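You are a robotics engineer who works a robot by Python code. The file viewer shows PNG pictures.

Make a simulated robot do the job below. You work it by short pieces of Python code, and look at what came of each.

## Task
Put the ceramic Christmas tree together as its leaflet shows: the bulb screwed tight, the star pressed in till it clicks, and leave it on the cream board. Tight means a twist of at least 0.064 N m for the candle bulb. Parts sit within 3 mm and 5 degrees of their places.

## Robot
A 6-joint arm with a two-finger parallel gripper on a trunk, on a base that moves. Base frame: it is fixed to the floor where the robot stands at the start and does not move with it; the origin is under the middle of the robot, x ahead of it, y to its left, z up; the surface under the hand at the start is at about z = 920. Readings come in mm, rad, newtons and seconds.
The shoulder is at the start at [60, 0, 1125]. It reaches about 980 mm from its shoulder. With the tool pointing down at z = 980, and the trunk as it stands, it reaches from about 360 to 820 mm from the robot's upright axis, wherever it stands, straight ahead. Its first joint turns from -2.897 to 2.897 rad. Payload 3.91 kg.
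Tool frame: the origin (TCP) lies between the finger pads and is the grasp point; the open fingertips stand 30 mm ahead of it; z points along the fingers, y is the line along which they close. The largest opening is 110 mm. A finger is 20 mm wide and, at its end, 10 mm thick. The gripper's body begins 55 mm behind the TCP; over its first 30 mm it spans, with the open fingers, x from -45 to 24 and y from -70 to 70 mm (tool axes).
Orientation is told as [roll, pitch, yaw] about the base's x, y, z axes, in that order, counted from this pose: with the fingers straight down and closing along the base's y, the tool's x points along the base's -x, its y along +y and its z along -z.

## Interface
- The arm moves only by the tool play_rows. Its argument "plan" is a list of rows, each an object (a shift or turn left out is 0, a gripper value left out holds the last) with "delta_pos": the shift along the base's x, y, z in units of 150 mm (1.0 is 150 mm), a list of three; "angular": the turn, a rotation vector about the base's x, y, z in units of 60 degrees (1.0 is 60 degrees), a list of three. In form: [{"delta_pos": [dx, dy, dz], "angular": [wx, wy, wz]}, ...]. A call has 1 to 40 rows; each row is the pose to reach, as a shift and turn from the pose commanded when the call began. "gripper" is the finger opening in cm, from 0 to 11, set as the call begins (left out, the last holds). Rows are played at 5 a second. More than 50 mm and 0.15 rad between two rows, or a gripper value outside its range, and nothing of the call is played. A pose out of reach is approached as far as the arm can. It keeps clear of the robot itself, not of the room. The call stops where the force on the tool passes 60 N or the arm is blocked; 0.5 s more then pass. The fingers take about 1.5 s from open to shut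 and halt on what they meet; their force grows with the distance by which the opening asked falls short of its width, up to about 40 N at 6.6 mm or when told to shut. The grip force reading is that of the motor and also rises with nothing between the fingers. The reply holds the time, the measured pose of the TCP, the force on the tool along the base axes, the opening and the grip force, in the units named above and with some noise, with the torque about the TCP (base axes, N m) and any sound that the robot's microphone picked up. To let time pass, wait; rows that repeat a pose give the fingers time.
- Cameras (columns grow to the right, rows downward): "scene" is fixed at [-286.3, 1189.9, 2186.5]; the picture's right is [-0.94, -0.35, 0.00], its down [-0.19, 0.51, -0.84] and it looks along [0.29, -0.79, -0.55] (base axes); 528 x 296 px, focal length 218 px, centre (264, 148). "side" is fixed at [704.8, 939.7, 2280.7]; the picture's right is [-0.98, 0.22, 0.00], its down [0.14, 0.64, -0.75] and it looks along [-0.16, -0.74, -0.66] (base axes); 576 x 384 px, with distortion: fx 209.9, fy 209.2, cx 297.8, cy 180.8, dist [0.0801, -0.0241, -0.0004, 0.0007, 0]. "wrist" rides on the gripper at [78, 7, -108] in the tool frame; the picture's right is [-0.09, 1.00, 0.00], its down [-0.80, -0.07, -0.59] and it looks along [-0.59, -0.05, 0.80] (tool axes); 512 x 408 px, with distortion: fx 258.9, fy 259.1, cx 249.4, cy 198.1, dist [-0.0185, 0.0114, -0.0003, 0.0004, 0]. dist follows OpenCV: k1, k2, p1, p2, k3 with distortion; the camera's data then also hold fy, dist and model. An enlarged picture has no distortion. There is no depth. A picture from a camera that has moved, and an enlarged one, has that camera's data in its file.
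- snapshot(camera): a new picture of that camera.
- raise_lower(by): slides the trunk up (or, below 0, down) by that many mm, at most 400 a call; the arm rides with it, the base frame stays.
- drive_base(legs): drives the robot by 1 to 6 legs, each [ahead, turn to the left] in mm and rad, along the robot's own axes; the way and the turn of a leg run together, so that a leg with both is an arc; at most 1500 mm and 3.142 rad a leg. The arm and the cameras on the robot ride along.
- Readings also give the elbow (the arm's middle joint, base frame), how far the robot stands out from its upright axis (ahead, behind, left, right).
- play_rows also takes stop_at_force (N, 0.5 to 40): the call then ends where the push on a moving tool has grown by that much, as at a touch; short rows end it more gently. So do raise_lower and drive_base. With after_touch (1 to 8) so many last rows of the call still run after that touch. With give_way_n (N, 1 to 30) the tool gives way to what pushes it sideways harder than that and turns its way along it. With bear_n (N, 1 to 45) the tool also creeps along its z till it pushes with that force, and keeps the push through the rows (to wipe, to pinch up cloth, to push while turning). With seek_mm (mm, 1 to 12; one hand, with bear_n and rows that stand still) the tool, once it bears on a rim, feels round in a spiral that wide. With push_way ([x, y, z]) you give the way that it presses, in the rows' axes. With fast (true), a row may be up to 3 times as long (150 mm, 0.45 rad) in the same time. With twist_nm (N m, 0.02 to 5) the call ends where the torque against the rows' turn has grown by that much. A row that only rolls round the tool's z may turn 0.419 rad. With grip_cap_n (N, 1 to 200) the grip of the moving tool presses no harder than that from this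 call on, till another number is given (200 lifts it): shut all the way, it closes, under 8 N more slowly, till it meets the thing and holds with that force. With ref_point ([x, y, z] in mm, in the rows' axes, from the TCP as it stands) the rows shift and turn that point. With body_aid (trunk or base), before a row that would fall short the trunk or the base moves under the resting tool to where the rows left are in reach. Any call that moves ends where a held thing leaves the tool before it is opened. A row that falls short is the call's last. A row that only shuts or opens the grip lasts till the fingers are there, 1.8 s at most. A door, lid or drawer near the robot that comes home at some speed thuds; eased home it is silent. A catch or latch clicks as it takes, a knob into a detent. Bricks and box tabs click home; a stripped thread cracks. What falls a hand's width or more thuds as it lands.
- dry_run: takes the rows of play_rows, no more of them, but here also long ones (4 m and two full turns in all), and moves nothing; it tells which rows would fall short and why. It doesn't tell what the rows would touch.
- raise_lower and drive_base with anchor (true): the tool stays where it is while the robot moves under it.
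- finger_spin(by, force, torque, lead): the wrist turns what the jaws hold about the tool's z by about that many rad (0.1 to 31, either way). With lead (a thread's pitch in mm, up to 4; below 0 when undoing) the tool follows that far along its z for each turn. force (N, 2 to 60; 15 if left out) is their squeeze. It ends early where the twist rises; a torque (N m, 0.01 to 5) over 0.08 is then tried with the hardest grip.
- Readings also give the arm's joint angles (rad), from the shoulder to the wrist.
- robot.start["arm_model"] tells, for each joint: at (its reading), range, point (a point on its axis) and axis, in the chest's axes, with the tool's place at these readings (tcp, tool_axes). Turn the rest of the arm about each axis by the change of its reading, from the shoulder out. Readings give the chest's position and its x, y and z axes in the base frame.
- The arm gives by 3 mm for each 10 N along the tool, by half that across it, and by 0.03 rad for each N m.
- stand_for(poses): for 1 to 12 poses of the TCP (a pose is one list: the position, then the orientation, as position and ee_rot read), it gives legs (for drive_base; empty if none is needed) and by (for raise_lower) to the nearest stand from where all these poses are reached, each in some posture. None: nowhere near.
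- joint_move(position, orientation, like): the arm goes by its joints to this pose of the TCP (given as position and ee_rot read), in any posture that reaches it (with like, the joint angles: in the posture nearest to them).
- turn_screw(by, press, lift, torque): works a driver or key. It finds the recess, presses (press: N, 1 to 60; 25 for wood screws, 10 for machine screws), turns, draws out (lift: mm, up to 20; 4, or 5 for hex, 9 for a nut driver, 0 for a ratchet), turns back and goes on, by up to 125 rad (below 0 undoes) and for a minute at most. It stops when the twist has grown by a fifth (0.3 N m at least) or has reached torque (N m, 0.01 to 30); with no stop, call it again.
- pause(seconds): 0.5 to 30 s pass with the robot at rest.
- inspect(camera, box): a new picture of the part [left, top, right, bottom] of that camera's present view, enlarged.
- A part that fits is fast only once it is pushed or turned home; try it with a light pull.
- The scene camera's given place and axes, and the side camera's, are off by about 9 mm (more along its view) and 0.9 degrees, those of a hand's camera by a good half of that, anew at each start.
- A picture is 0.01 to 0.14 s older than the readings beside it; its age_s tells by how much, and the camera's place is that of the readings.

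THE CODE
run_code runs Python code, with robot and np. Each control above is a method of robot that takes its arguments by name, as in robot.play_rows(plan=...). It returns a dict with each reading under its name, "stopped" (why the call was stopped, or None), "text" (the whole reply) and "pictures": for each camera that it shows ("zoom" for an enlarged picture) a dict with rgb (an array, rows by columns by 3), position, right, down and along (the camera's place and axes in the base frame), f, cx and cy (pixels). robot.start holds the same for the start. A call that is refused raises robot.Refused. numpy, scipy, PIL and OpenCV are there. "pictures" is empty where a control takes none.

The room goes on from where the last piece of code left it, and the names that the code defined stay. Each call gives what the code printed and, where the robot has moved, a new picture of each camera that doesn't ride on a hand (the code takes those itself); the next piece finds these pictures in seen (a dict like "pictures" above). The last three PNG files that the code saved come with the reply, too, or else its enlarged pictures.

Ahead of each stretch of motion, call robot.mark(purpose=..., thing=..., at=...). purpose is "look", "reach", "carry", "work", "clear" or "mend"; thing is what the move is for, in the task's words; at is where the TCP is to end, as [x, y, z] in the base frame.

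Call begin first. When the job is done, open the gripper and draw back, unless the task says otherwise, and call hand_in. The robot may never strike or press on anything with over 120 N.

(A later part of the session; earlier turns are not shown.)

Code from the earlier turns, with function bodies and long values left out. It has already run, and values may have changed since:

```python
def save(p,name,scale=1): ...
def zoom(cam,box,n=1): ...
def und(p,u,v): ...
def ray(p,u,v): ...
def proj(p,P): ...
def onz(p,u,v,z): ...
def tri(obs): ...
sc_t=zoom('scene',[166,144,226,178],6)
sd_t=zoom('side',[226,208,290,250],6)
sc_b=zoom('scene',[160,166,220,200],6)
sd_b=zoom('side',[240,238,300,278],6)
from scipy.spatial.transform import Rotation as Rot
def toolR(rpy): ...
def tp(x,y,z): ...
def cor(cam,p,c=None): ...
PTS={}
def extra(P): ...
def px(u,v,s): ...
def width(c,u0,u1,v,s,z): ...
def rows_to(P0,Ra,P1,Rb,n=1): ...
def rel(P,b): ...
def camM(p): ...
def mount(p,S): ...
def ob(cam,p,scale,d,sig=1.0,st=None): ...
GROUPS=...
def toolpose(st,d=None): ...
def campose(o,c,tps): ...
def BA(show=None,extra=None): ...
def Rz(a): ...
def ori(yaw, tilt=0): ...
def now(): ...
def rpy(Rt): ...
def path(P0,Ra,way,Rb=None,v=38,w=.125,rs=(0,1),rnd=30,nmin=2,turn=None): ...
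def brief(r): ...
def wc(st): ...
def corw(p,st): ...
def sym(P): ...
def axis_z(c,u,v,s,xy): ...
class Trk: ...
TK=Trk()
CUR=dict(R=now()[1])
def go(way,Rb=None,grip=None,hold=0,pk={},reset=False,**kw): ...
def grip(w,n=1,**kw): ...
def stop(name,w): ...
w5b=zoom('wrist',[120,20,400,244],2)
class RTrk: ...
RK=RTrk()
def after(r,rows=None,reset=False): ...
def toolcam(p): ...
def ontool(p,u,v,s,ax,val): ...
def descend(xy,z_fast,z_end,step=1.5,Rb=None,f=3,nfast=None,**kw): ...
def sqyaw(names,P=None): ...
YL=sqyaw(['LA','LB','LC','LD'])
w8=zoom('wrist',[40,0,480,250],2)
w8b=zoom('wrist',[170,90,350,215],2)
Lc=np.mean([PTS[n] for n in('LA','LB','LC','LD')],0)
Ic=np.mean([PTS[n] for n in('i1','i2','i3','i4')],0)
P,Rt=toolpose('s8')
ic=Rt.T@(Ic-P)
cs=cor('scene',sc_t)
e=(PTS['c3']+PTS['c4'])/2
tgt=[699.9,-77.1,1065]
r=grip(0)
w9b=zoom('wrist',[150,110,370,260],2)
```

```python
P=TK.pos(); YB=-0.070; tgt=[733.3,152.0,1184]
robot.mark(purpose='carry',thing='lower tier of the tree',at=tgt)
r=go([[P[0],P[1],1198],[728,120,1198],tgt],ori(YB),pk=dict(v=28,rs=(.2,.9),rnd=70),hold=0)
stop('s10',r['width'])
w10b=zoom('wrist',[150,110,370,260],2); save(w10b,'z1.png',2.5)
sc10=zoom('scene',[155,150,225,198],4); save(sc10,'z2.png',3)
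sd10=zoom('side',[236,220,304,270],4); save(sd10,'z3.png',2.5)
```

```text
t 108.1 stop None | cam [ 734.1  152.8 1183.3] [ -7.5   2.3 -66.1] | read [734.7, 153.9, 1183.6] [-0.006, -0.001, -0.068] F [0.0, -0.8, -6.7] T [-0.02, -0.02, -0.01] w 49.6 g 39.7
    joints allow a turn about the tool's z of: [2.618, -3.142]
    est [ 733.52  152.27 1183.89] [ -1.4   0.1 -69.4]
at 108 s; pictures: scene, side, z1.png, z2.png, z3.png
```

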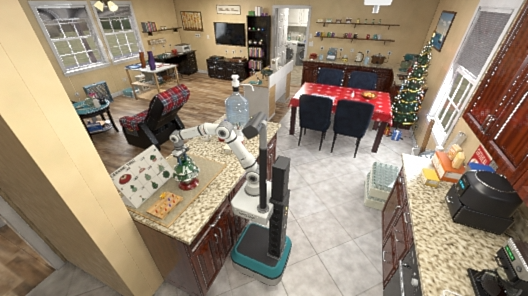

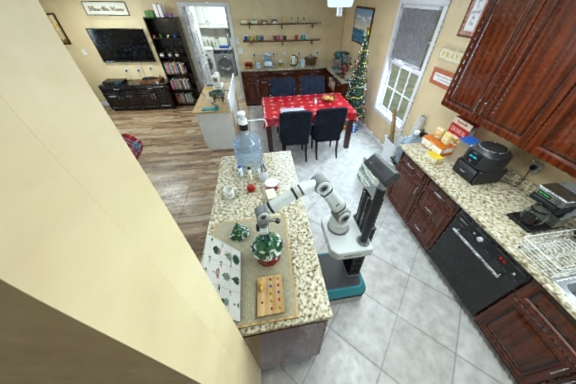

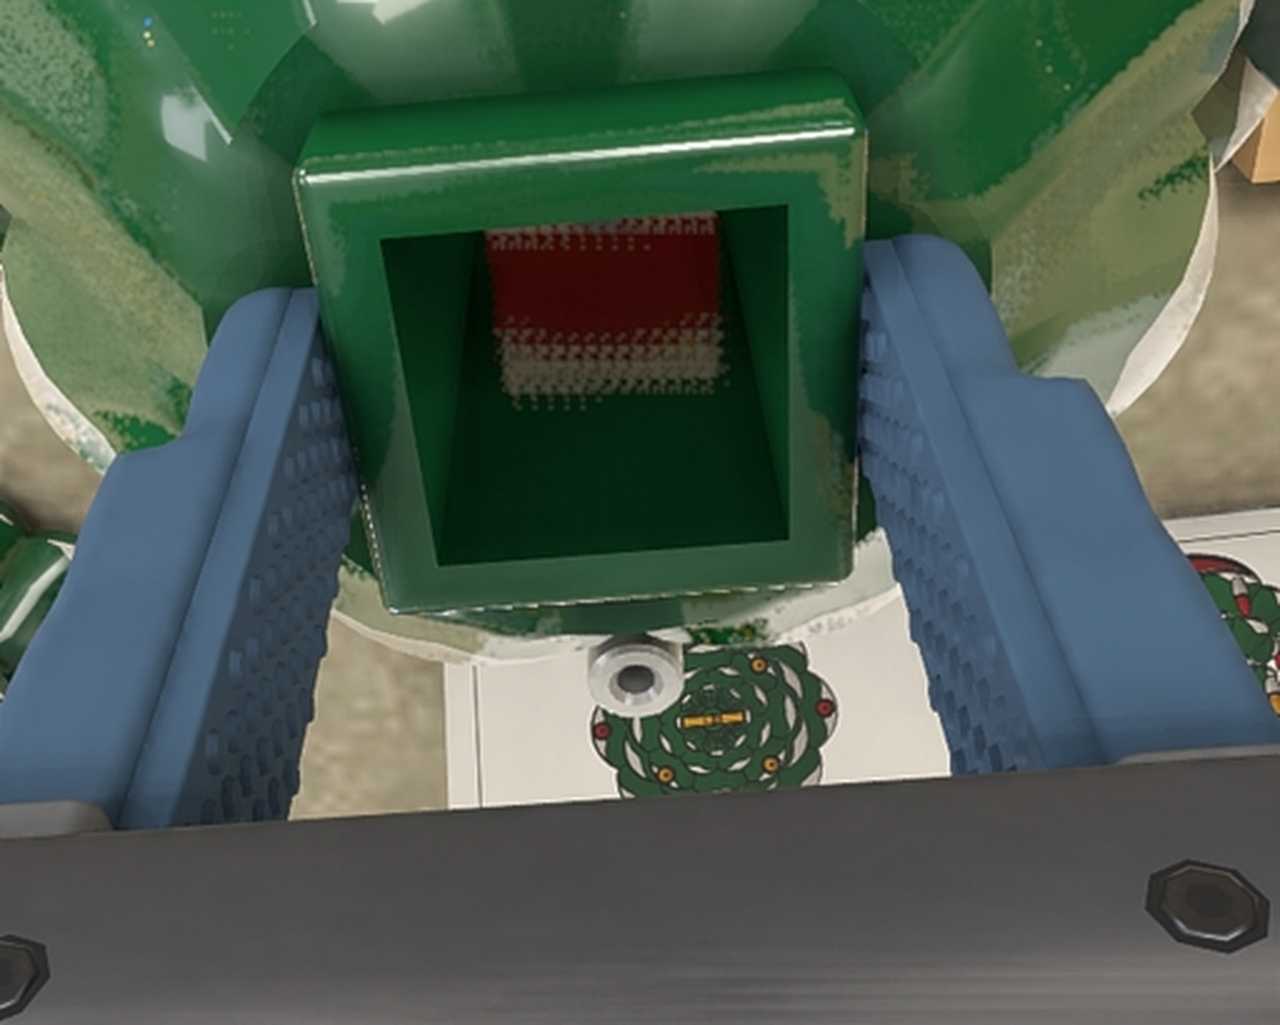

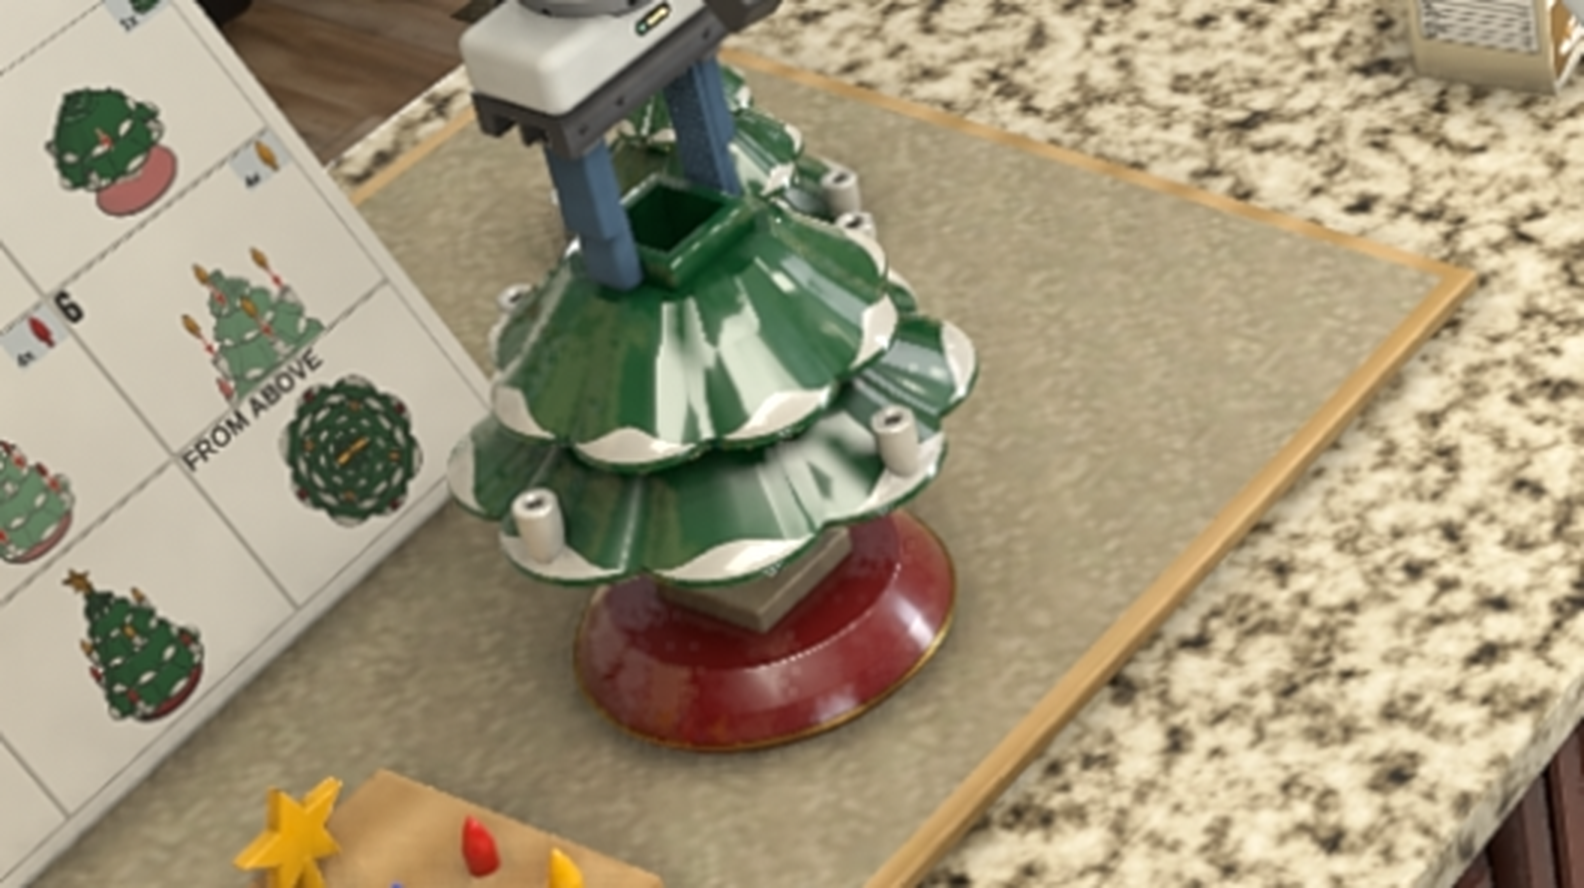

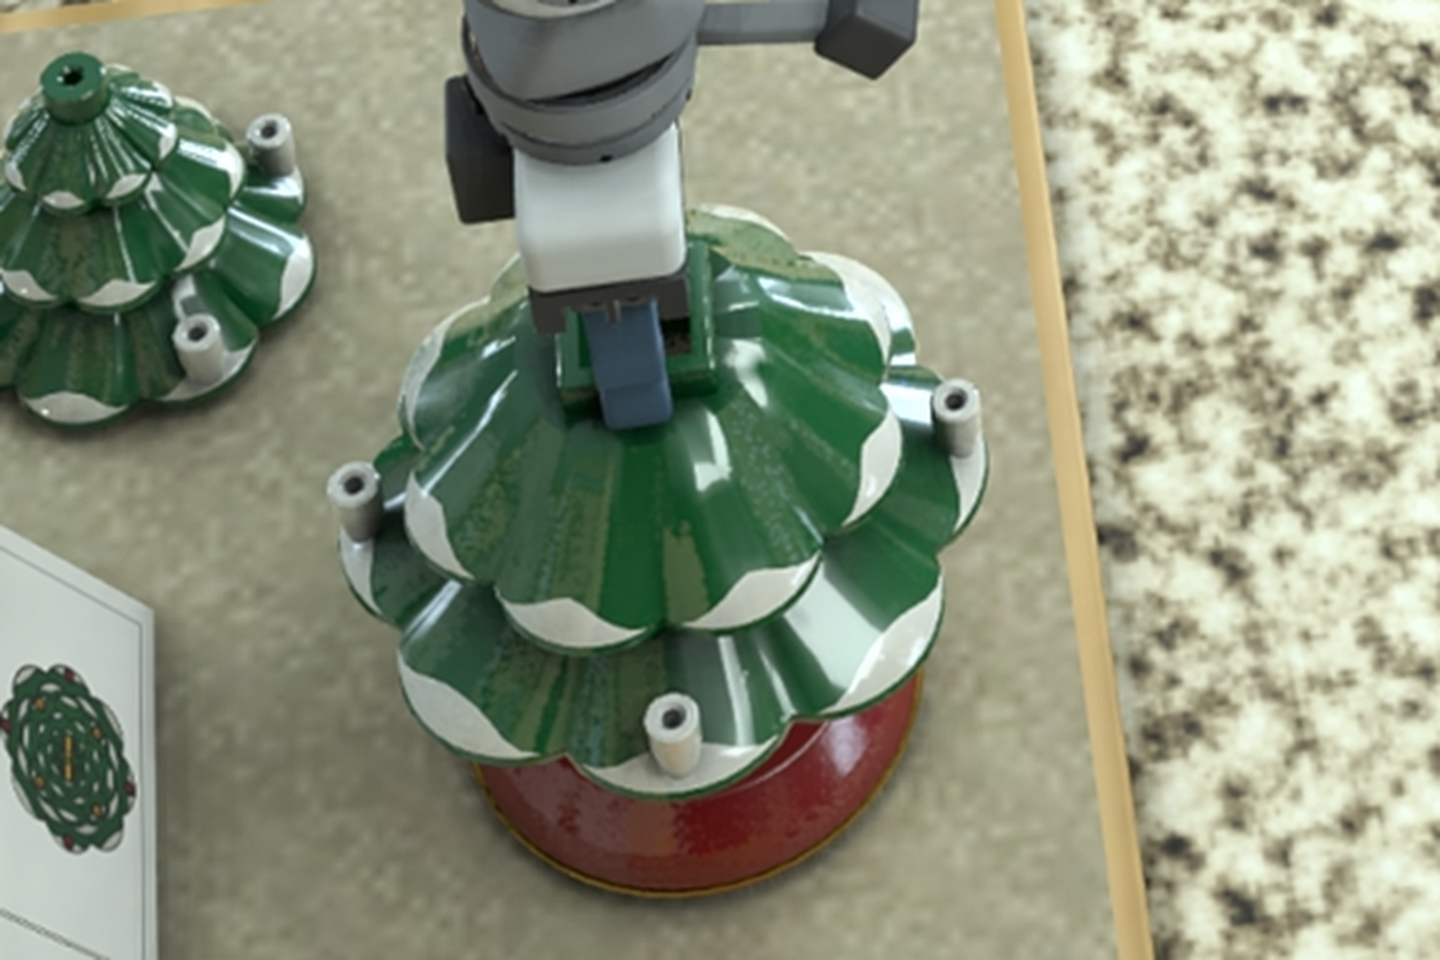

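```python
a,b=cor('side',sd10),cor('scene',sc10)
def tri2(sd,ssd,sc,ssc,p,q): return tri([(cor('side',sd),*px(*p,ssd)),(cor('scene',sc),*px(*q,ssc))])
H={n:tri2(sd10,2.5,sc10,3,p,q) for n,p,q in (('A',(352,484),(515,297)),('B',(672,716),(535,502)),('C',(956,401),(892,418)))}
print(H)
z=np.mean([h[0][2] for h in H.values()]); Q=[onz(a,*px(*p,2.5),z) for p in((352,484),(672,716),(956,401))]; print(Q,(Q[0]+Q[2])/2,np.arctan2(*(Q[0]-Q[2])[1::-1]))
print('plinth',np.mean([PTS[n] for n in('p1','p2','p3','p4')],0),sqyaw(['p1','p2','p3','p4'])-np.pi/4,PTS['sock'])
ii=[ontool(w10b,*uv,2.5,2,19.3) for uv in((439,566),(380,239),(789,205),(789,539))]; print(np.array(ii),np.mean(ii,0),sqyaw(range(4),ii)-np.pi/4)
print('holder A in tool',ontool(w10b,635,679,2.5,2,94.8))
```

```text
{'A': (array([ 833.39,  146.62, 1089.99]), [0.1, 0.1]), 'B': (array([ 739.9 ,  252.61, 1089.15]), [0.1, 0.1]), 'C': (array([ 632.9 ,  160.83, 1090.94]), [0.2, 0.2])}
[array([ 833.36,  146.51, 1090.02]), array([ 739.91,  253.27, 1090.02]), array([ 632.9 ,  160.47, 1090.02])] [ 733.13  153.49 1090.02] -0.06954891828031197
plinth [734.17 151.9  977.3 ] -0.06833445540425764 [733.27 152.03 996.9 ]
[[-16.82 -17.78  19.3 ]
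 [ 18.9  -17.81  19.3 ]
 [ 18.81  18.03  19.3 ]
 [-16.71  17.88  19.3 ]] [ 1.05  0.08 19.3 ] -1.570054683981538
holder A in tool [-98.11  -0.5   94.8 ]
at 108 s; pictures: none, as the robot has not moved
```

```python
P=TK.pos(); xy=[P[0]+0.6,P[1]-1.4]
robot.mark(purpose='carry',thing='lower tier of the tree',at=[xy[0],xy[1],1097])
Rb=Rot.from_rotvec([0.004,0.001,0]).as_matrix()@CUR['R']
r=descend(xy,1114,1088,1.6,Rb,f=5)
w11b=zoom('wrist',[150,110,370,260],2); save(w11b,'z1.png',2.5)
sc11=zoom('scene',[155,150,225,198],4); save(sc11,'z2.png',3)
sd11=zoom('side',[236,220,304,270],4); save(sd11,'z3.png',2.5)
```

```text
t 113.7 stop stopped in row 26: the force on the tool changed by as much as was asked; the commanded pose now lies on the row's line, as far along as the tool got | cam [ 734.8  152.8 1101.2] [  1.3   1.  -64.4] | read [734.4, 152.6, 1100.7] [0.001, 0.0, -0.067] F [-0.5, 0.0, -3.8] T [0.0, -0.14, 0.0] w 49.6 g 39.8
    joints allow a turn about the tool's z of: [2.618, -3.142]
    stopped in row 26: the force on the tool changed by as much as was asked; the commanded pose now lies on the row's line, as far along as the tool got
    est [ 734.6   152.68 1100.96] [  1.1   0.5 -65.7]
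at 114 s; pictures: scene, side, z1.png, z2.png, z3.png
```

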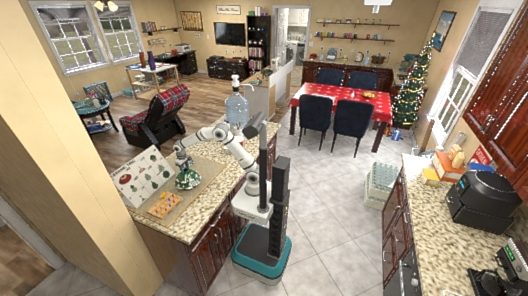

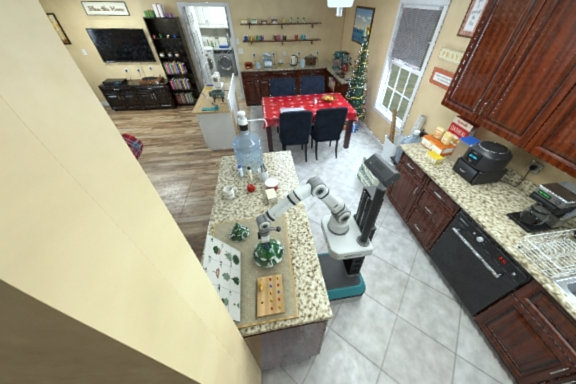

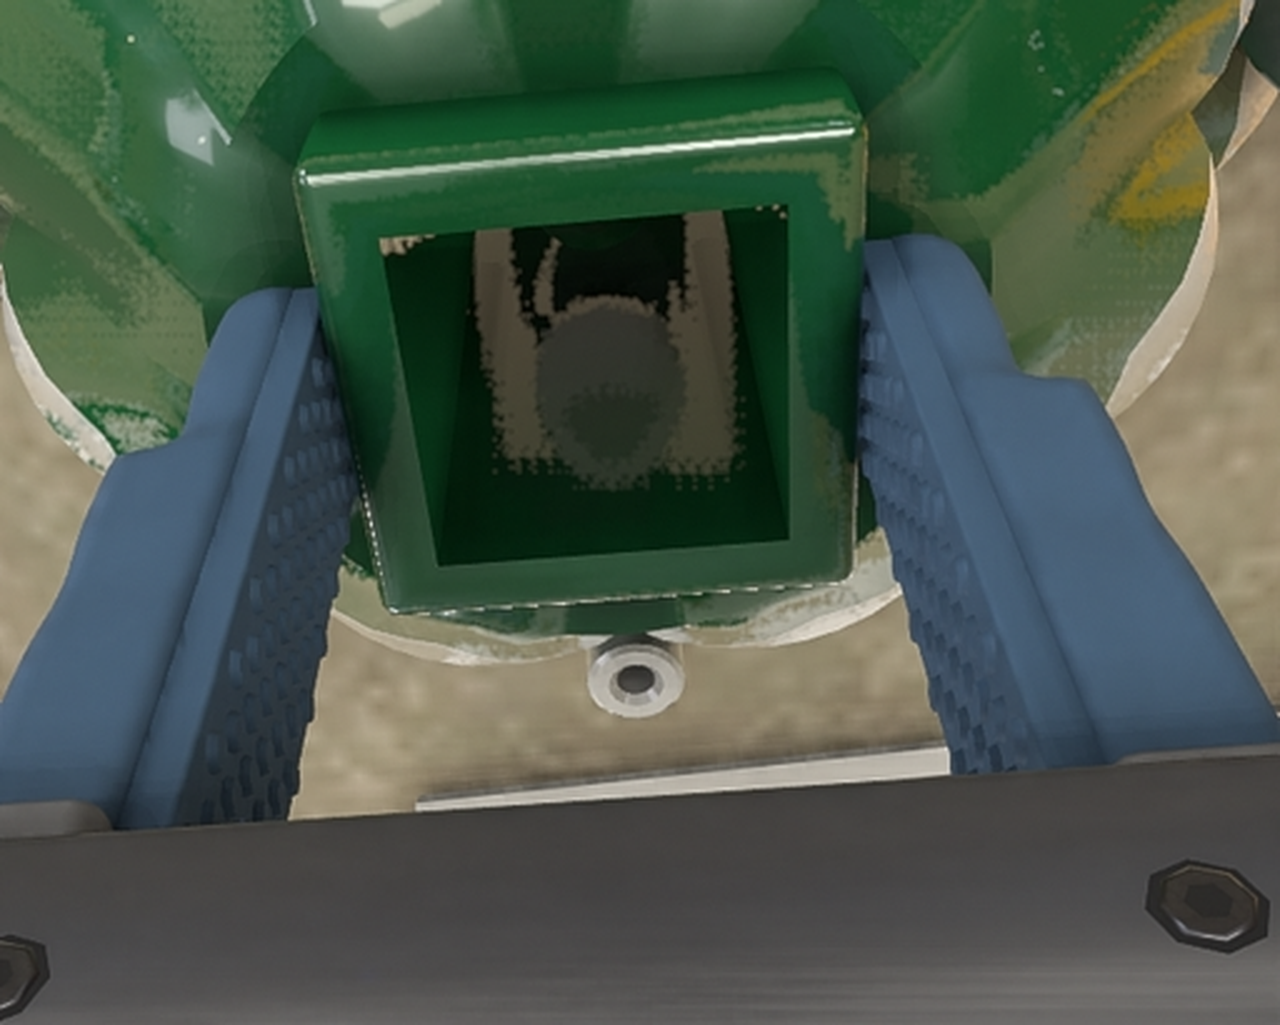

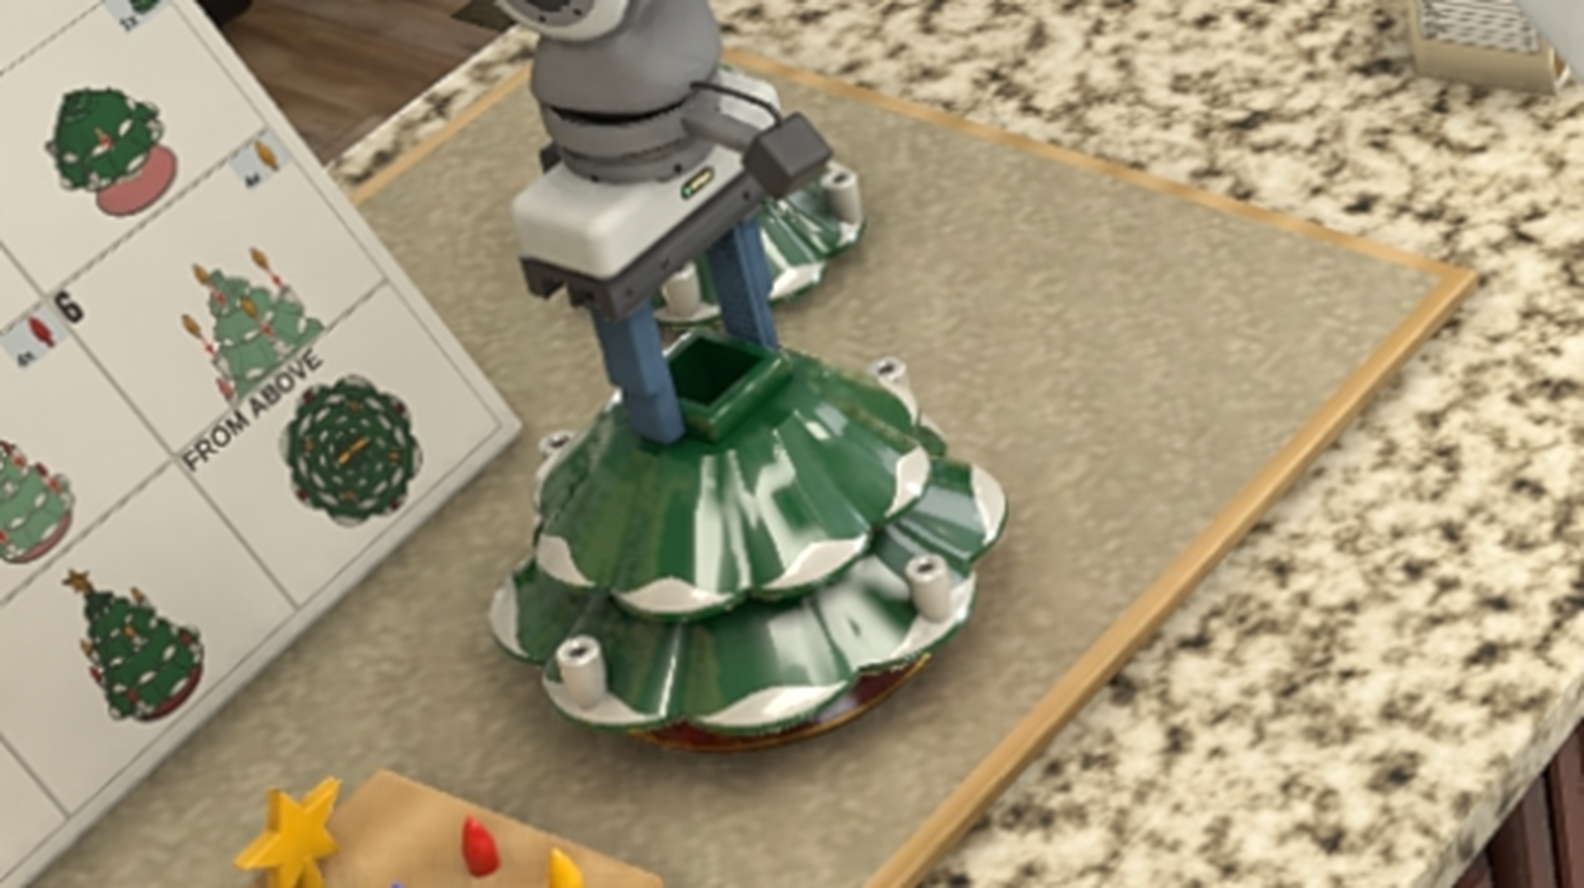

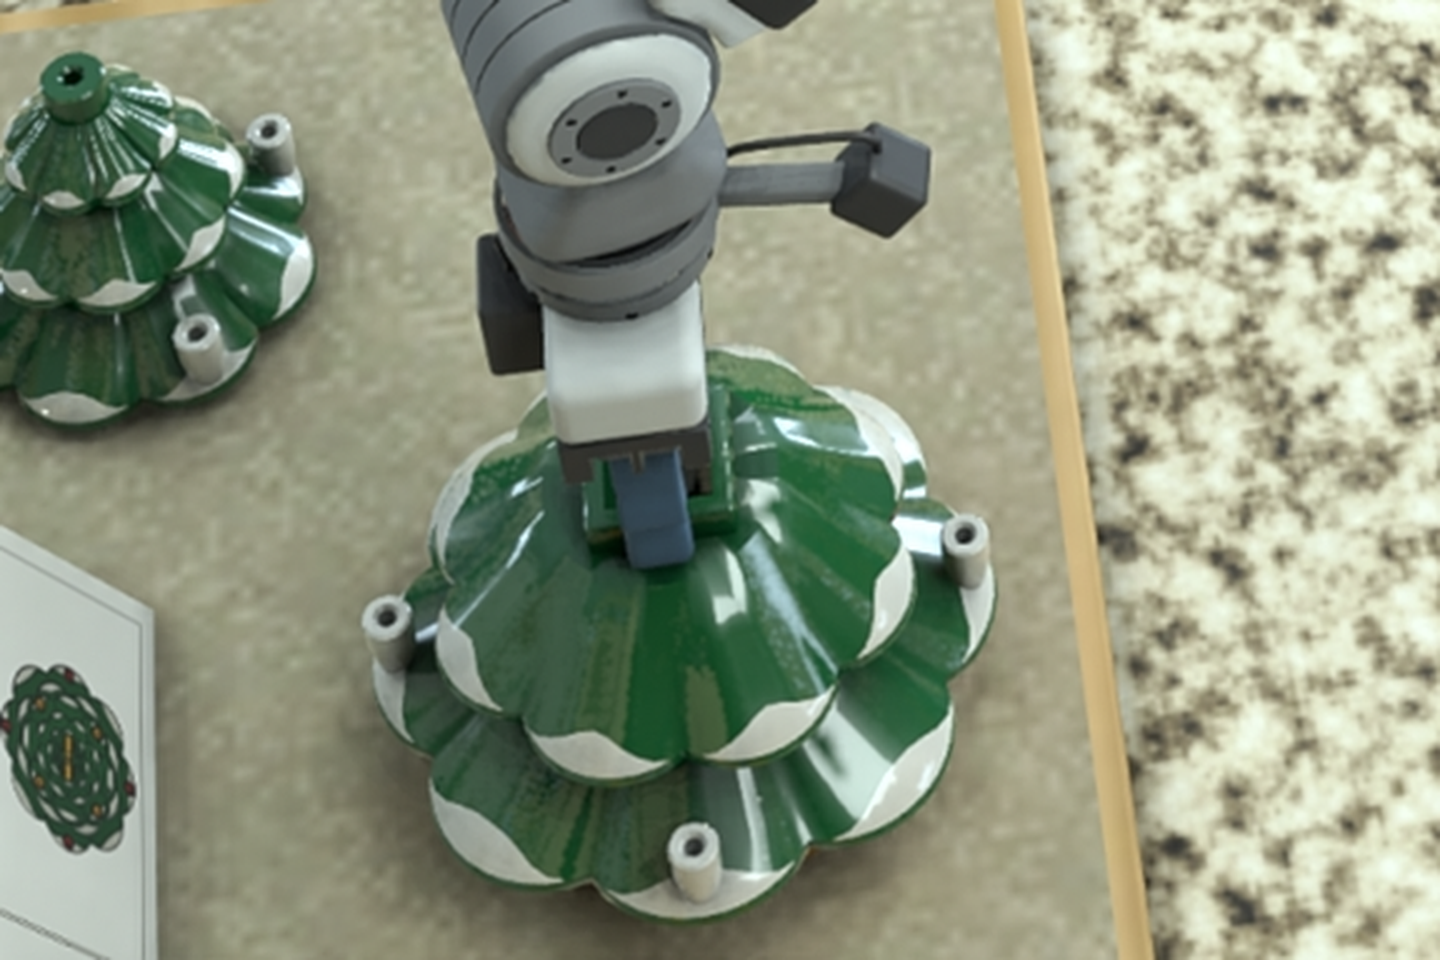

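```python
print('plinth foot',tri2(sd_b,2.5,sc_b,3,(790,443),(753,475)),axis_z(cor('scene',sc_b),753,475,3,PTS['p3'][:2]),axis_z(cor('side',sd_b),579,474,2.5,PTS['p4'][:2]))
print('board corner in',tri2(sd11,2.5,sc11,3,(0,0),(0,0))[1] if 0 else '', tri2(sd_t,2.5,sc11,3,(1298,182),(1440,274)),tri2(sd_t,2.5,sc11,3,(1323,157),(1474,270)))
print('tray foot',PTS['t3b'],PTS['t3'])
# base top circle and rim circle, in the wrist picture s5: fit z so that the circle's centre is the socket's axis
def circ(c,uvs,s,z):
    Q=np.array([onz(c,*px(u,v,s),z)[:2] for u,v in uvs]); A=np.c_[2*Q,np.ones(len(Q))]; x=np.linalg.lstsq(A,(Q**2).sum(1),rcond=None)[0]; return x[:2],np.sqrt(x[2]+x[0]**2+x[1]**2)
c=corw(w5b,'s5')
for z in (962,965,968): print(z,circ(c,[(303,420),(385,190),(560,50),(740,16),(960,72),(1100,240),(1152,440),(1100,680),(365,670)],3,z))
for z in (928,931,934): print(z,circ(c,[(211,360),(255,130),(1190,120),(1236,350),(1180,600),(290,630),(1070,760),(420,775)],3,z))
H={n:tri2(sd11,2.5,sc11,3,p,q) for n,p,q in (('A',(387,617),(557,441)),('B',(694,847),(578,651)),('C',(965,536),(926,570)))}; print(H)
```

```text
plinth foot (array([706.86, 183.7 , 966.8 ]), [0.3, 0.3]) [706.95 183.9  966.64] [765.52 179.62 967.16]
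board corner in  (array([ 571.7 , -170.02,  936.75]), [0.2, 0.2]) (array([ 560.25, -183.2 ,  932.45]), [0.3, 0.3])
tray foot [687.68 516.19 933.94] [686.92 516.34 952.08]
962 (array([736.92, 152.09]), np.float64(64.237593874549))
965 (array([735.87, 152.21]), np.float64(63.33144942106235))
968 (array([734.82, 152.33]), np.float64(62.42530496758523))
928 (array([738.57, 151.86]), np.float64(86.39899391109742))
931 (array([737.64, 151.96]), np.float64(85.34822383074945))
934 (array([736.72, 152.07]), np.float64(84.29745375040721))
{'A': (array([ 833.26,  146.77, 1008.33]), [0.1, 0.1]), 'B': (array([ 740.51,  252.71, 1006.66]), [0.2, 0.2]), 'C': (array([ 633.83,  159.55, 1005.36]), [0.3, 0.3])}
at 114 s; pictures: none, as the robot has not moved
```

```python
P=TK.pos(); robot.mark(purpose='work',thing='lower tier of the tree',at=[P[0],P[1],P[2]-2])
rows=[dict(delta_pos=[0,0,-d/150]) for d in (0.8,1.6,2.4,3.2,3.2,3.2)]
for q in rows:q['angular']=[0,0,0]
r=after(robot.play_rows(plan=rows),rows,reset=True)
```

```text
t 115.0 stop None | cam [ 735.2  152.  1101.2] [  1.9   0.2 -66. ] | read [734.2, 152.7, 1100.5] [0.001, -0.002, -0.066] F [-1.2, 0.4, 2.0] T [-0.01, -0.16, -0.04] w 49.6 g 39.5
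    mean force: [-0.27, 0.18, 2.72]
    joints allow a turn about the tool's z of: [2.618, -3.142]
    est [ 734.69  152.34 1100.84] [  1.4  -0.9 -66. ]
at 115 s; pictures: scene, side
```

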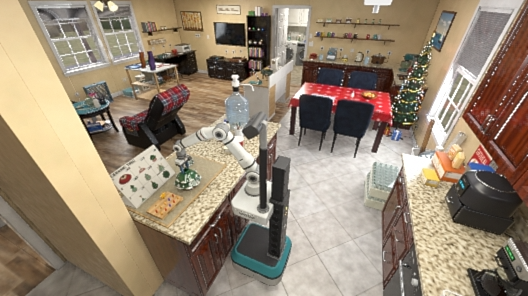

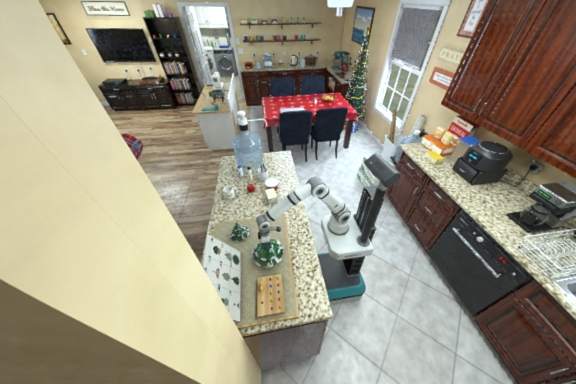

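```python
def go(way,Rb=None,grip=None,hold=0,pre=0,pk={},reset=False,dry=False,**kw):
    rows=path(TK.pos(),CUR['R'],way,Rb,**pk); rows=[dict(delta_pos=[0,0,0],angular=[0,0,0])]*pre+rows+[rows[-1]]*hold
    if dry: print(len(rows),robot.dry_run(plan=rows)['text']); return
    if grip is not None: kw['gripper']=grip/10
    return after(robot.play_rows(plan=rows,**kw),rows,reset)
print('leaflet corner',tri2(sd11,2.5,sc11,3,(153,608),(523,427)))
U=PTS['Utop']; YU=-0.20; TU=np.radians(12); RU=ori(YU,TU); print(RU)
def tcp_for(G,Rt,g): return np.array(G,float)-Rt@np.array(g,float)
pre=tcp_for([U[0],U[1],U[2]+22],RU,[0,0,30]); print(pre)
P=TK.pos()
way=[[P[0],P[1],1150],[880,-40,1135],pre]
go(way,RU,dry=True,pk=dict(rs=(.12,.9)))
robot.mark(purpose='clear',thing='lower tier of the tree',at=[P[0],P[1],P[2]])
r=grip(62,reset=False) if 0 else None
robot.mark(purpose='reach',thing='upper tier of the tree',at=list(pre))
r=go(way,RU,grip=62,pre=3,pk=dict(rs=(.12,.9),rnd=30)); stop('s12',62); print(r['joint angles'])
w12=zoom('wrist',[100,20,420,230],2); save(w12,'z1.png',3)
sc12=zoom('scene',[155,150,225,198],4); save(sc12,'z2.png',3)
sd12=zoom('side',[236,220,304,270],4); save(sd12,'z3.png',2.5)
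for n in ['UA','UB','UC','Utop']: print(n,(proj(corw(w12,'s12'),PTS[n])+.5)*3-.5)
```

```text
leaflet corner (array([923.11,  80.01, 937.2 ]), [0.6, 0.6])
[[-0.96  0.2   0.2 ]
 [ 0.19  0.98 -0.04]
 [-0.21  0.   -0.98]]
[ 922.52  -72.39 1107.56]
11 every row is in reach
t 119.5 stop None | cam [ 922.7  -72.3 1102.3] [   0.4 -203.9 -204.6] | read [922.8, -72.2, 1101.2] [0.0, -0.202, -0.206] F [0.1, -0.3, 0.2] T [0.01, 0.0, -0.02] w 61.9 g 0.0
    joints allow a turn about the tool's z of: [2.967, -2.967]
    est [ 922.64  -72.31 1104.66] [   0.1 -206.2 -202.7]
[0.103, 0.885, 0.0, 0.911, -0.009, 1.143, 0.044]
UA [928.04 617.61]
UB [1033.6    84.59]
UC [414.44  50.81]
Utop [728.83 680.96]
at 120 s; pictures: scene, side, z1.png, z2.png, z3.png
```

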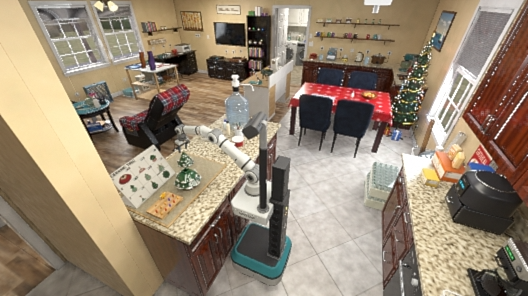

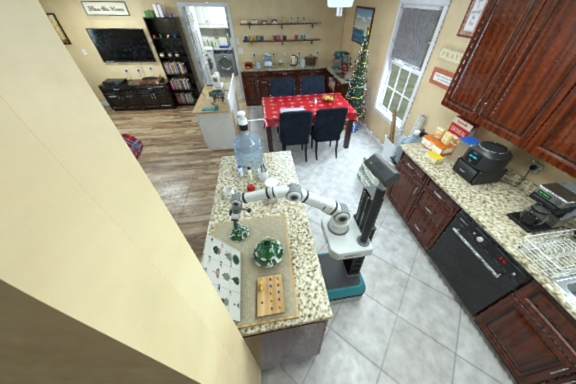

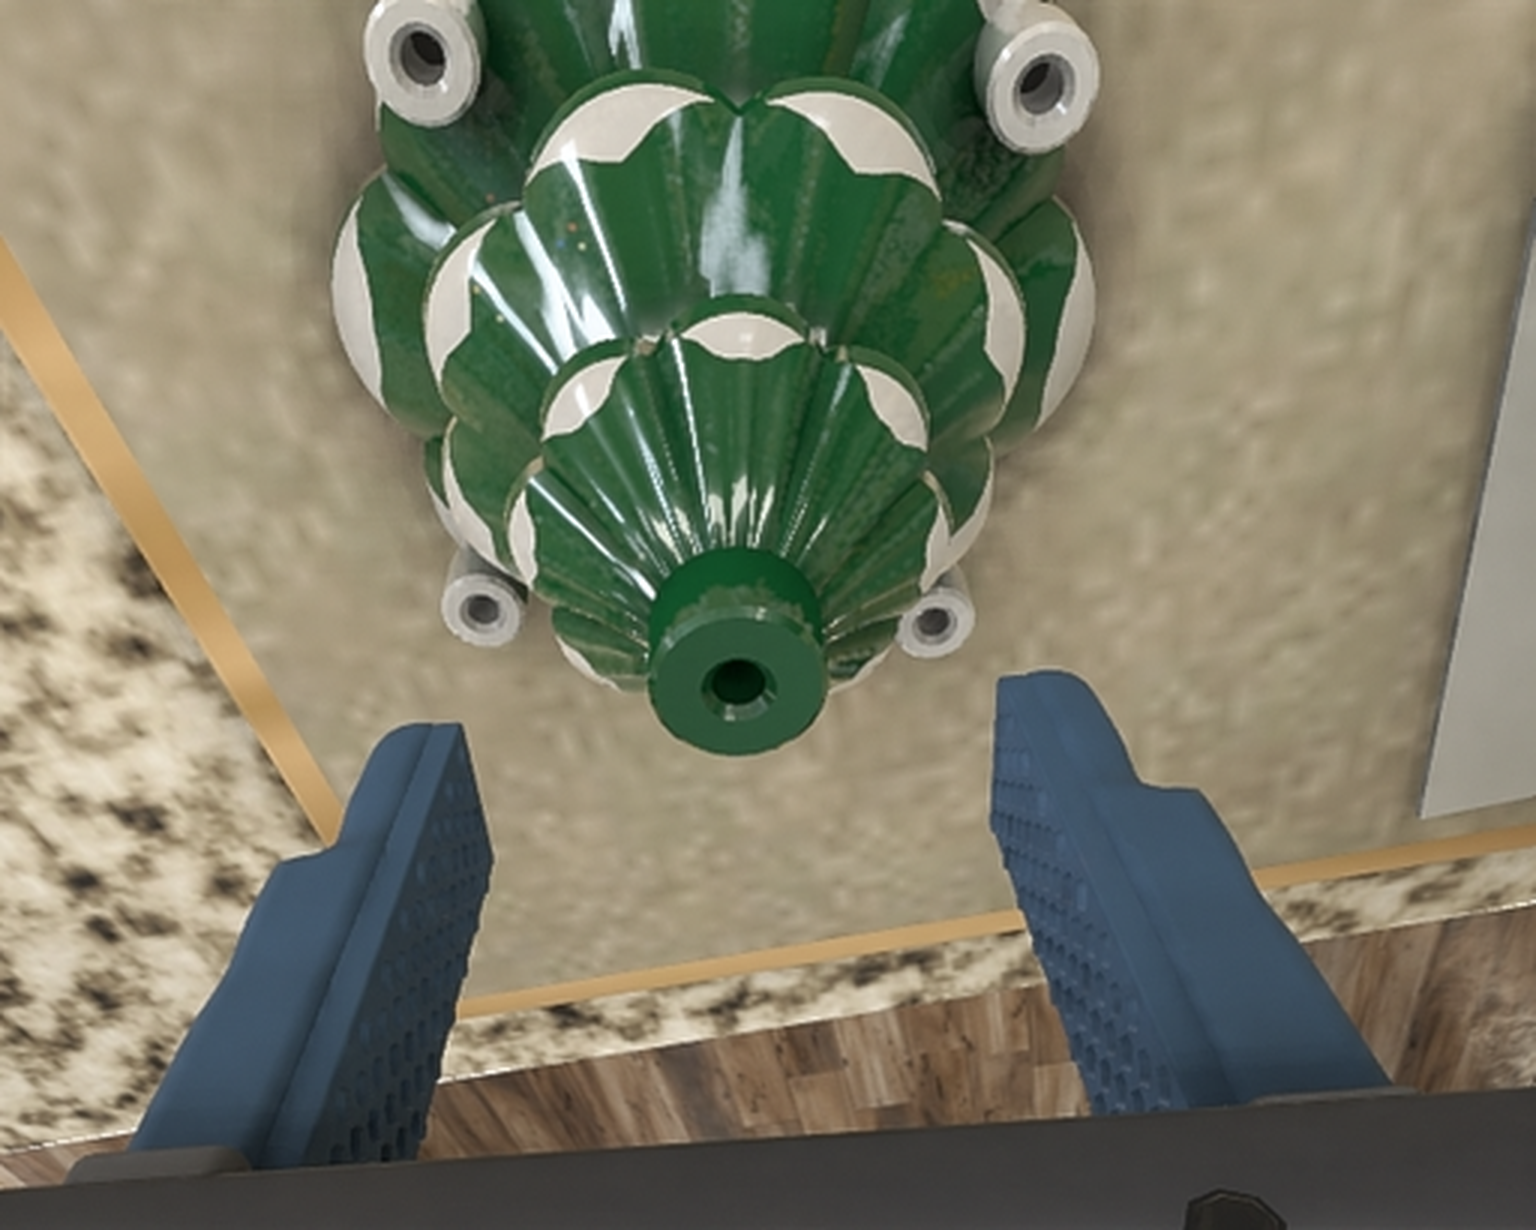

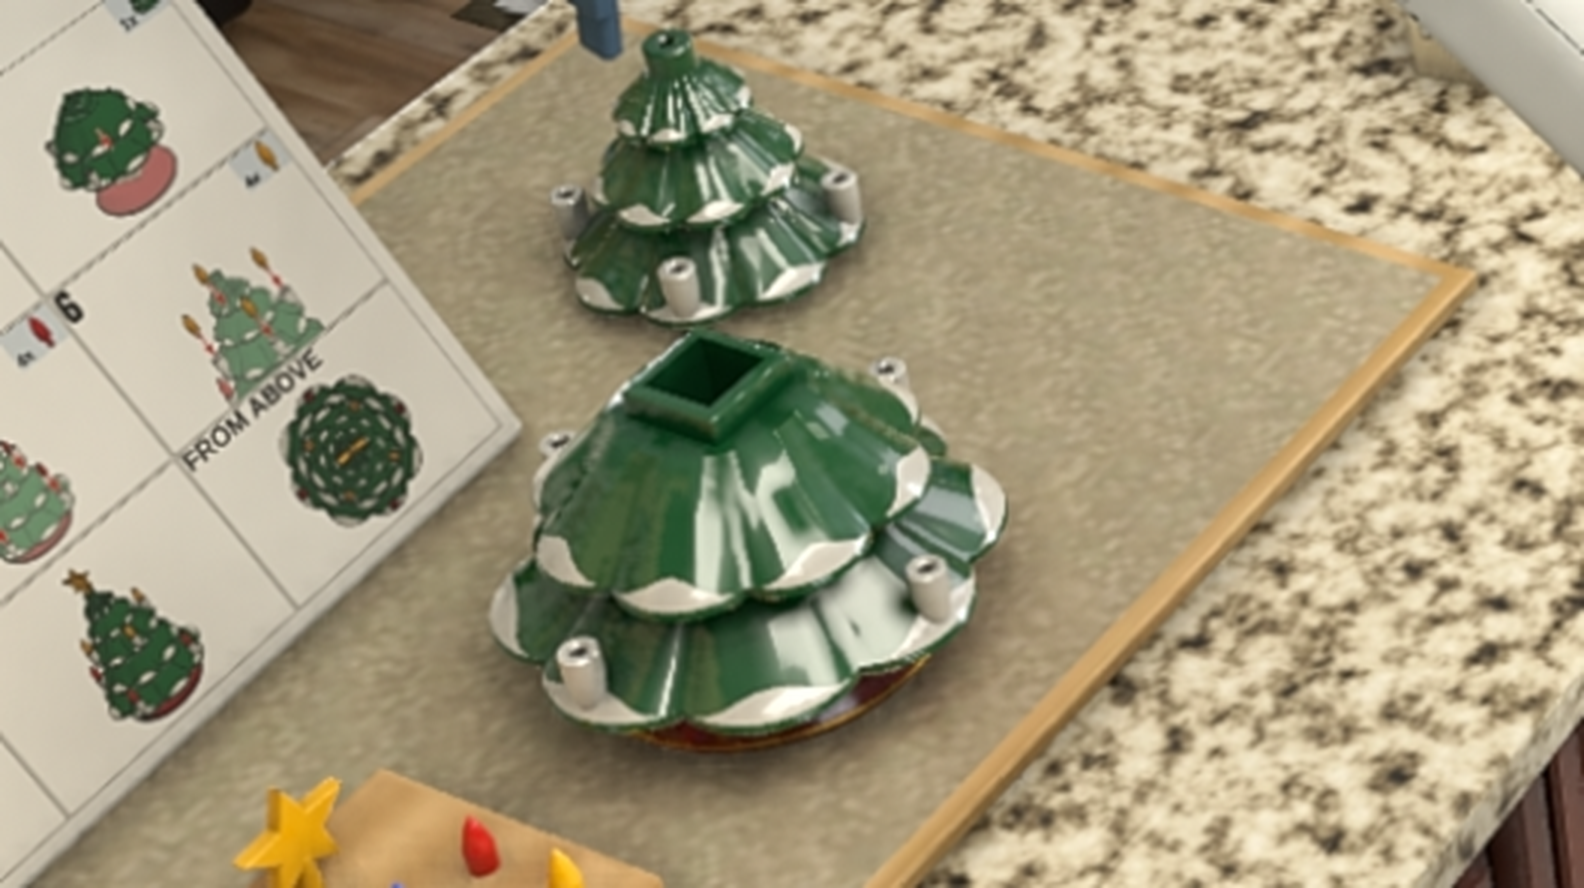

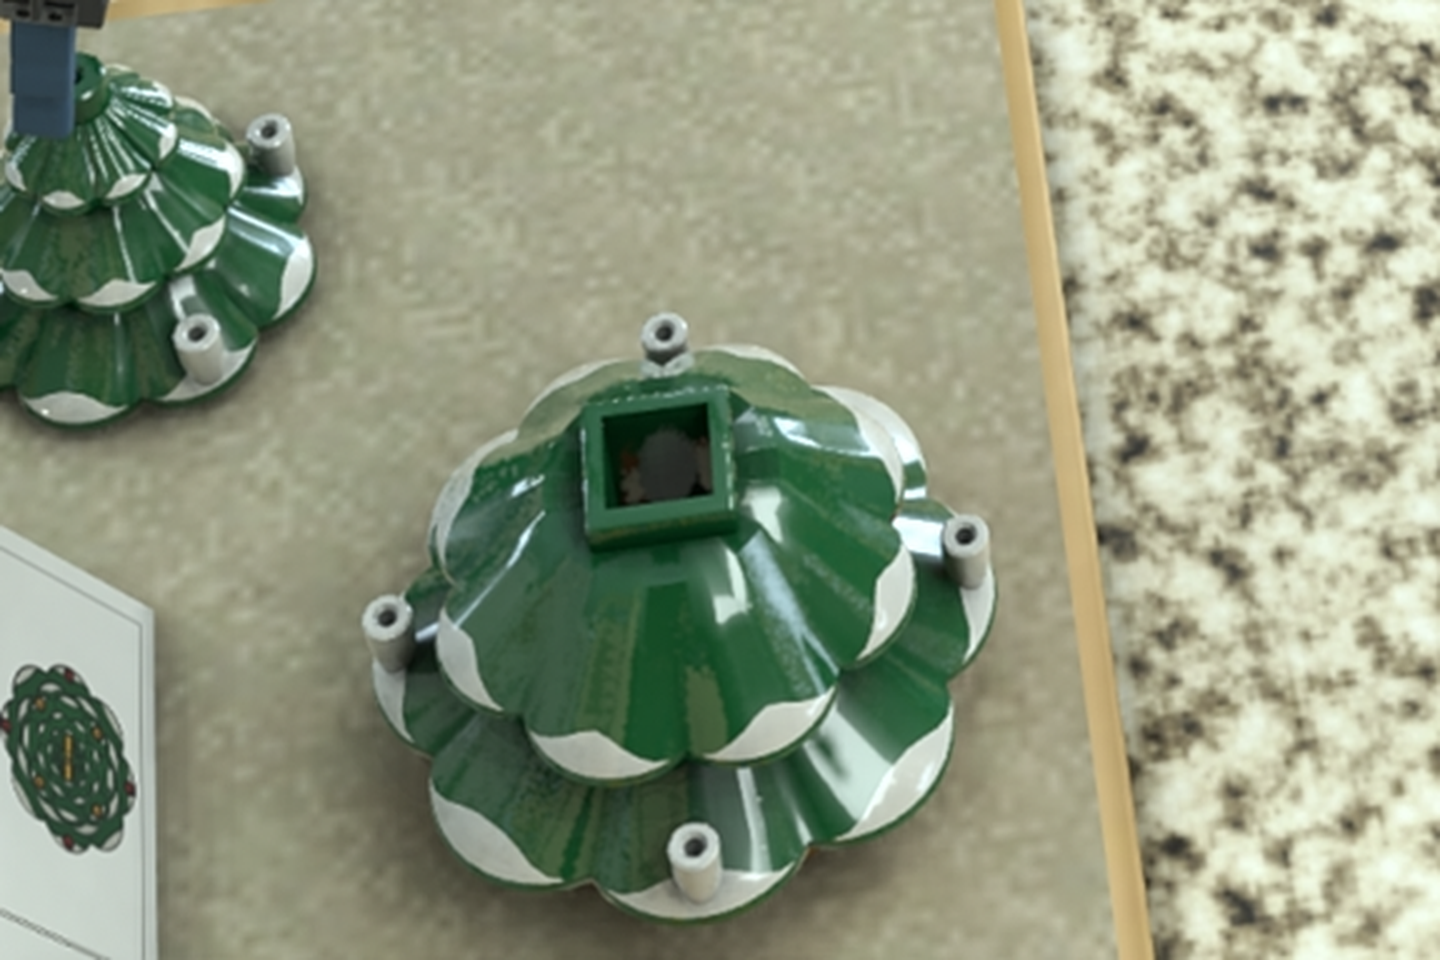

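```python
def rebase():
    c,m=TK.segs[-1][-1]; TK.new(); TK.segs[-1].append((np.zeros(3),m)); Rm=RK.l[-1][1]; RK.new(); RK.add(Rm); CUR['R']=Rm
rebase(); stop('s12',62)
ob('wrist',w12,3,dict(Utop=(738,686),UA=(936,623),UB=(1043,88),UC=(420,56),UD=(481,609)),.7,'s12')
ob('wrist',w12,3,{'@f1':(460,723),'@f2':(493,858),'@f3':(998,677)},.8,'s12')
ob('side',sd12,2.5,dict(HA=(387,617),HB=(694,847),HC=(965,536),HD=(665,332),j1=(602,417),j2=(708,402),j3=(714,495),j4=(607,510)),.7)
ob('scene',sc12,3,dict(HB=(578,651),HC=(926,569),j1=(698,337),j2=(763,361),j3=(711,405),j4=(643,383)),.8); ob('scene',sc12,3,dict(HD=(889,371),HA=(557,441)),1.3)
GROUPS[3].append('UD'); GROUPS+= [['HA','HB','HC','HD'],['j1','j2','j3','j4']]
BA(['sock','@f1','UA','UB','UC','UD','Utop','HA','HB','HC','HD','j1','j2','j3','j4'],sym)
def cen(ns): return np.mean([PTS[n] for n in ns],0)
UN=['UA','UB','UC','UD'];HN=['HA','HB','HC','HD'];JN=['j1','j2','j3','j4']
print(cen(UN),sqyaw(UN),cen(HN),sqyaw(HN),cen(JN),sqyaw(JN)-np.pi/4)
P,Rt=toolpose('s12'); print(P,rpy(Rt))
c=corw(w12,'s12'); U=PTS['Utop']; print('neck r',np.linalg.norm(onz(c,*px(648,685,3),U[2])-onz(c,*px(828,685,3),U[2]))/2,'foot',axis_z(c,737,546,3,U[:2]+11.8*np.array([-np.cos(YU),-np.sin(YU)])))
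print('hole',np.linalg.norm(onz(c,*px(701,686,3),U[2])-onz(c,*px(777,686,3),U[2])),np.linalg.norm(onz(c,*px(713,682,3),U[2]-2)-onz(c,*px(765,682,3),U[2]-2)))
z=PTS['UB'][2]; print('holder',[np.linalg.norm(onz(c,*px(a,88,3),z)-onz(c,*px(b,88,3),z)) for a,b in((988,1100),(1012,1076),(1019,1063))])
```

```text
scene [7.51 1.43 1.06] [-0.96  0.51  0.18]
side [ -2.02   0.72 -12.22] [0.13 0.35 0.4 ]
wrist [-2.46  2.81  6.76] [-0.43  0.25  0.11]
{'s2': ([-0.6, -0.4, -0.0], [-0.2, 0.5, -0.4]), 's3': ([0.0, 0.4, -0.0], [0.0, 0.1, -0.1]), 's5': ([0.1, 0.1, 0.1], [-0.0, 0.1, -0.0]), 's8': ([0.1, 0.1, -0.1], [0.3, -0.6, -0.3])}
sock [733.29 152.24 996.75] sd [0.5 0.4 0.9] [0.5, 1.3, 0.1, 0.6]
@f1 [ 9.7   0.65 30.  ] sd [0.1 0.1 0.3] [0.6, 0.2, 0.6, 0.5, 0.3, 0.3, 0.2, 0.6]
UA [987.4  -43.76 967.63] sd [0.7 0.6 0.9] [0.3, 0.5, 0.2]
UB [899.29 -13.35 967.63] sd [0.6 0.5 0.9] [0.4, 0.3, 0.1]
UC [ 868.34 -101.51  967.64] sd [0.6 0.5 0.9] [0.6, 0.3, 0.3, 0.4]
UD [ 956.09 -132.14  967.63] sd [0.8 0.8 0.9] [0.0]
Utop [ 928.18  -72.63 1056.04] sd [0.7 0.5 1. ] [0.7, 0.7, 0.5]
HA [ 833.45  145.97 1006.24] sd [0.7 1.  1.3] [0.2, 0.7]
HB [ 740.48  252.8  1006.23] sd [0.7 0.9 1.2] [0.2, 0.3]
HC [ 633.77  160.06 1006.21] sd [0.7 1.  1.2] [0.1, 0.3]
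HD [ 726.36   52.98 1006.2 ] sd [0.7 1.1 1.3] [0.2, 0.6]
j1 [ 750.15  134.56 1081.67] sd [0.7 0.9 1.1] [0.2, 0.4]
j2 [ 714.56  137.19 1081.68] sd [0.6 1.  1.1] [0.8, 1.5]
j3 [ 716.87  172.19 1081.67] sd [0.6 0.9 1.1] [0.6, 1.1]
j4 [ 752.27  169.91 1081.69] sd [0.6 0.9 1.1] [0.4, 0.9]
[927.78 -72.69 967.63] 0.44886783404729386 [ 733.52  152.95 1006.22] -0.07050387883024661 [ 733.46  153.46 1081.68] -0.06595784290466256
[ 922.81  -72.63 1101.94] [-0.   -0.2  -0.21]
neck r 11.739142674440316 foot [ 916.89  -69.04 1041.64]
hole 9.920686060324863 6.869144685170118
holder [np.float64(17.050847814188057), np.float64(9.743336971012225), np.float64(6.697940064896103)]
at 120 s; pictures: none, as the robot has not moved
```

```python
tgt=tcp_for([928.1,-72.7,1050],RU,[0,0,23.3])
robot.mark(purpose='reach',thing='upper tier of the tree',at=list(tgt))
r=go([tgt],RU,grip=40,pk=dict(v=16))
r=grip(0)
w13=zoom('wrist',[100,20,420,230],2); save(w13,'z1.png',3); stop('s13',r['width'])
```

```text
t 120.6 stop None | cam [ 921.9  -73.9 1074.3] [   2.2 -210.1 -196.6] | read [921.1, -73.4, 1074.3] [0.005, -0.211, -0.195] F [0.9, 0.0, 0.5] T [0.01, 0.0, 0.0] w 39.8 g 0.1
    joints allow a turn about the tool's z of: [2.967, -2.967]
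    est [ 922.43  -72.7  1073.54] [   1.8 -210.  -197.9]
t 121.4 stop None | cam [ 922.2  -73.6 1074.1] [   2.  -210.2 -196.3] | read [921.4, -73.0, 1074.2] [0.005, -0.211, -0.195] F [1.1, 0.8, 0.1] T [-0.02, 0.01, -0.02] w 23.4 g 40.2
    mean force: [0.33, 0.33, -0.1]
    joints allow a turn about the tool's z of: [2.967, -2.967]
    est [ 922.22  -72.9  1073.75] [   2.4 -210.2 -197.2]
at 121 s; pictures: scene, side, z1.png
```

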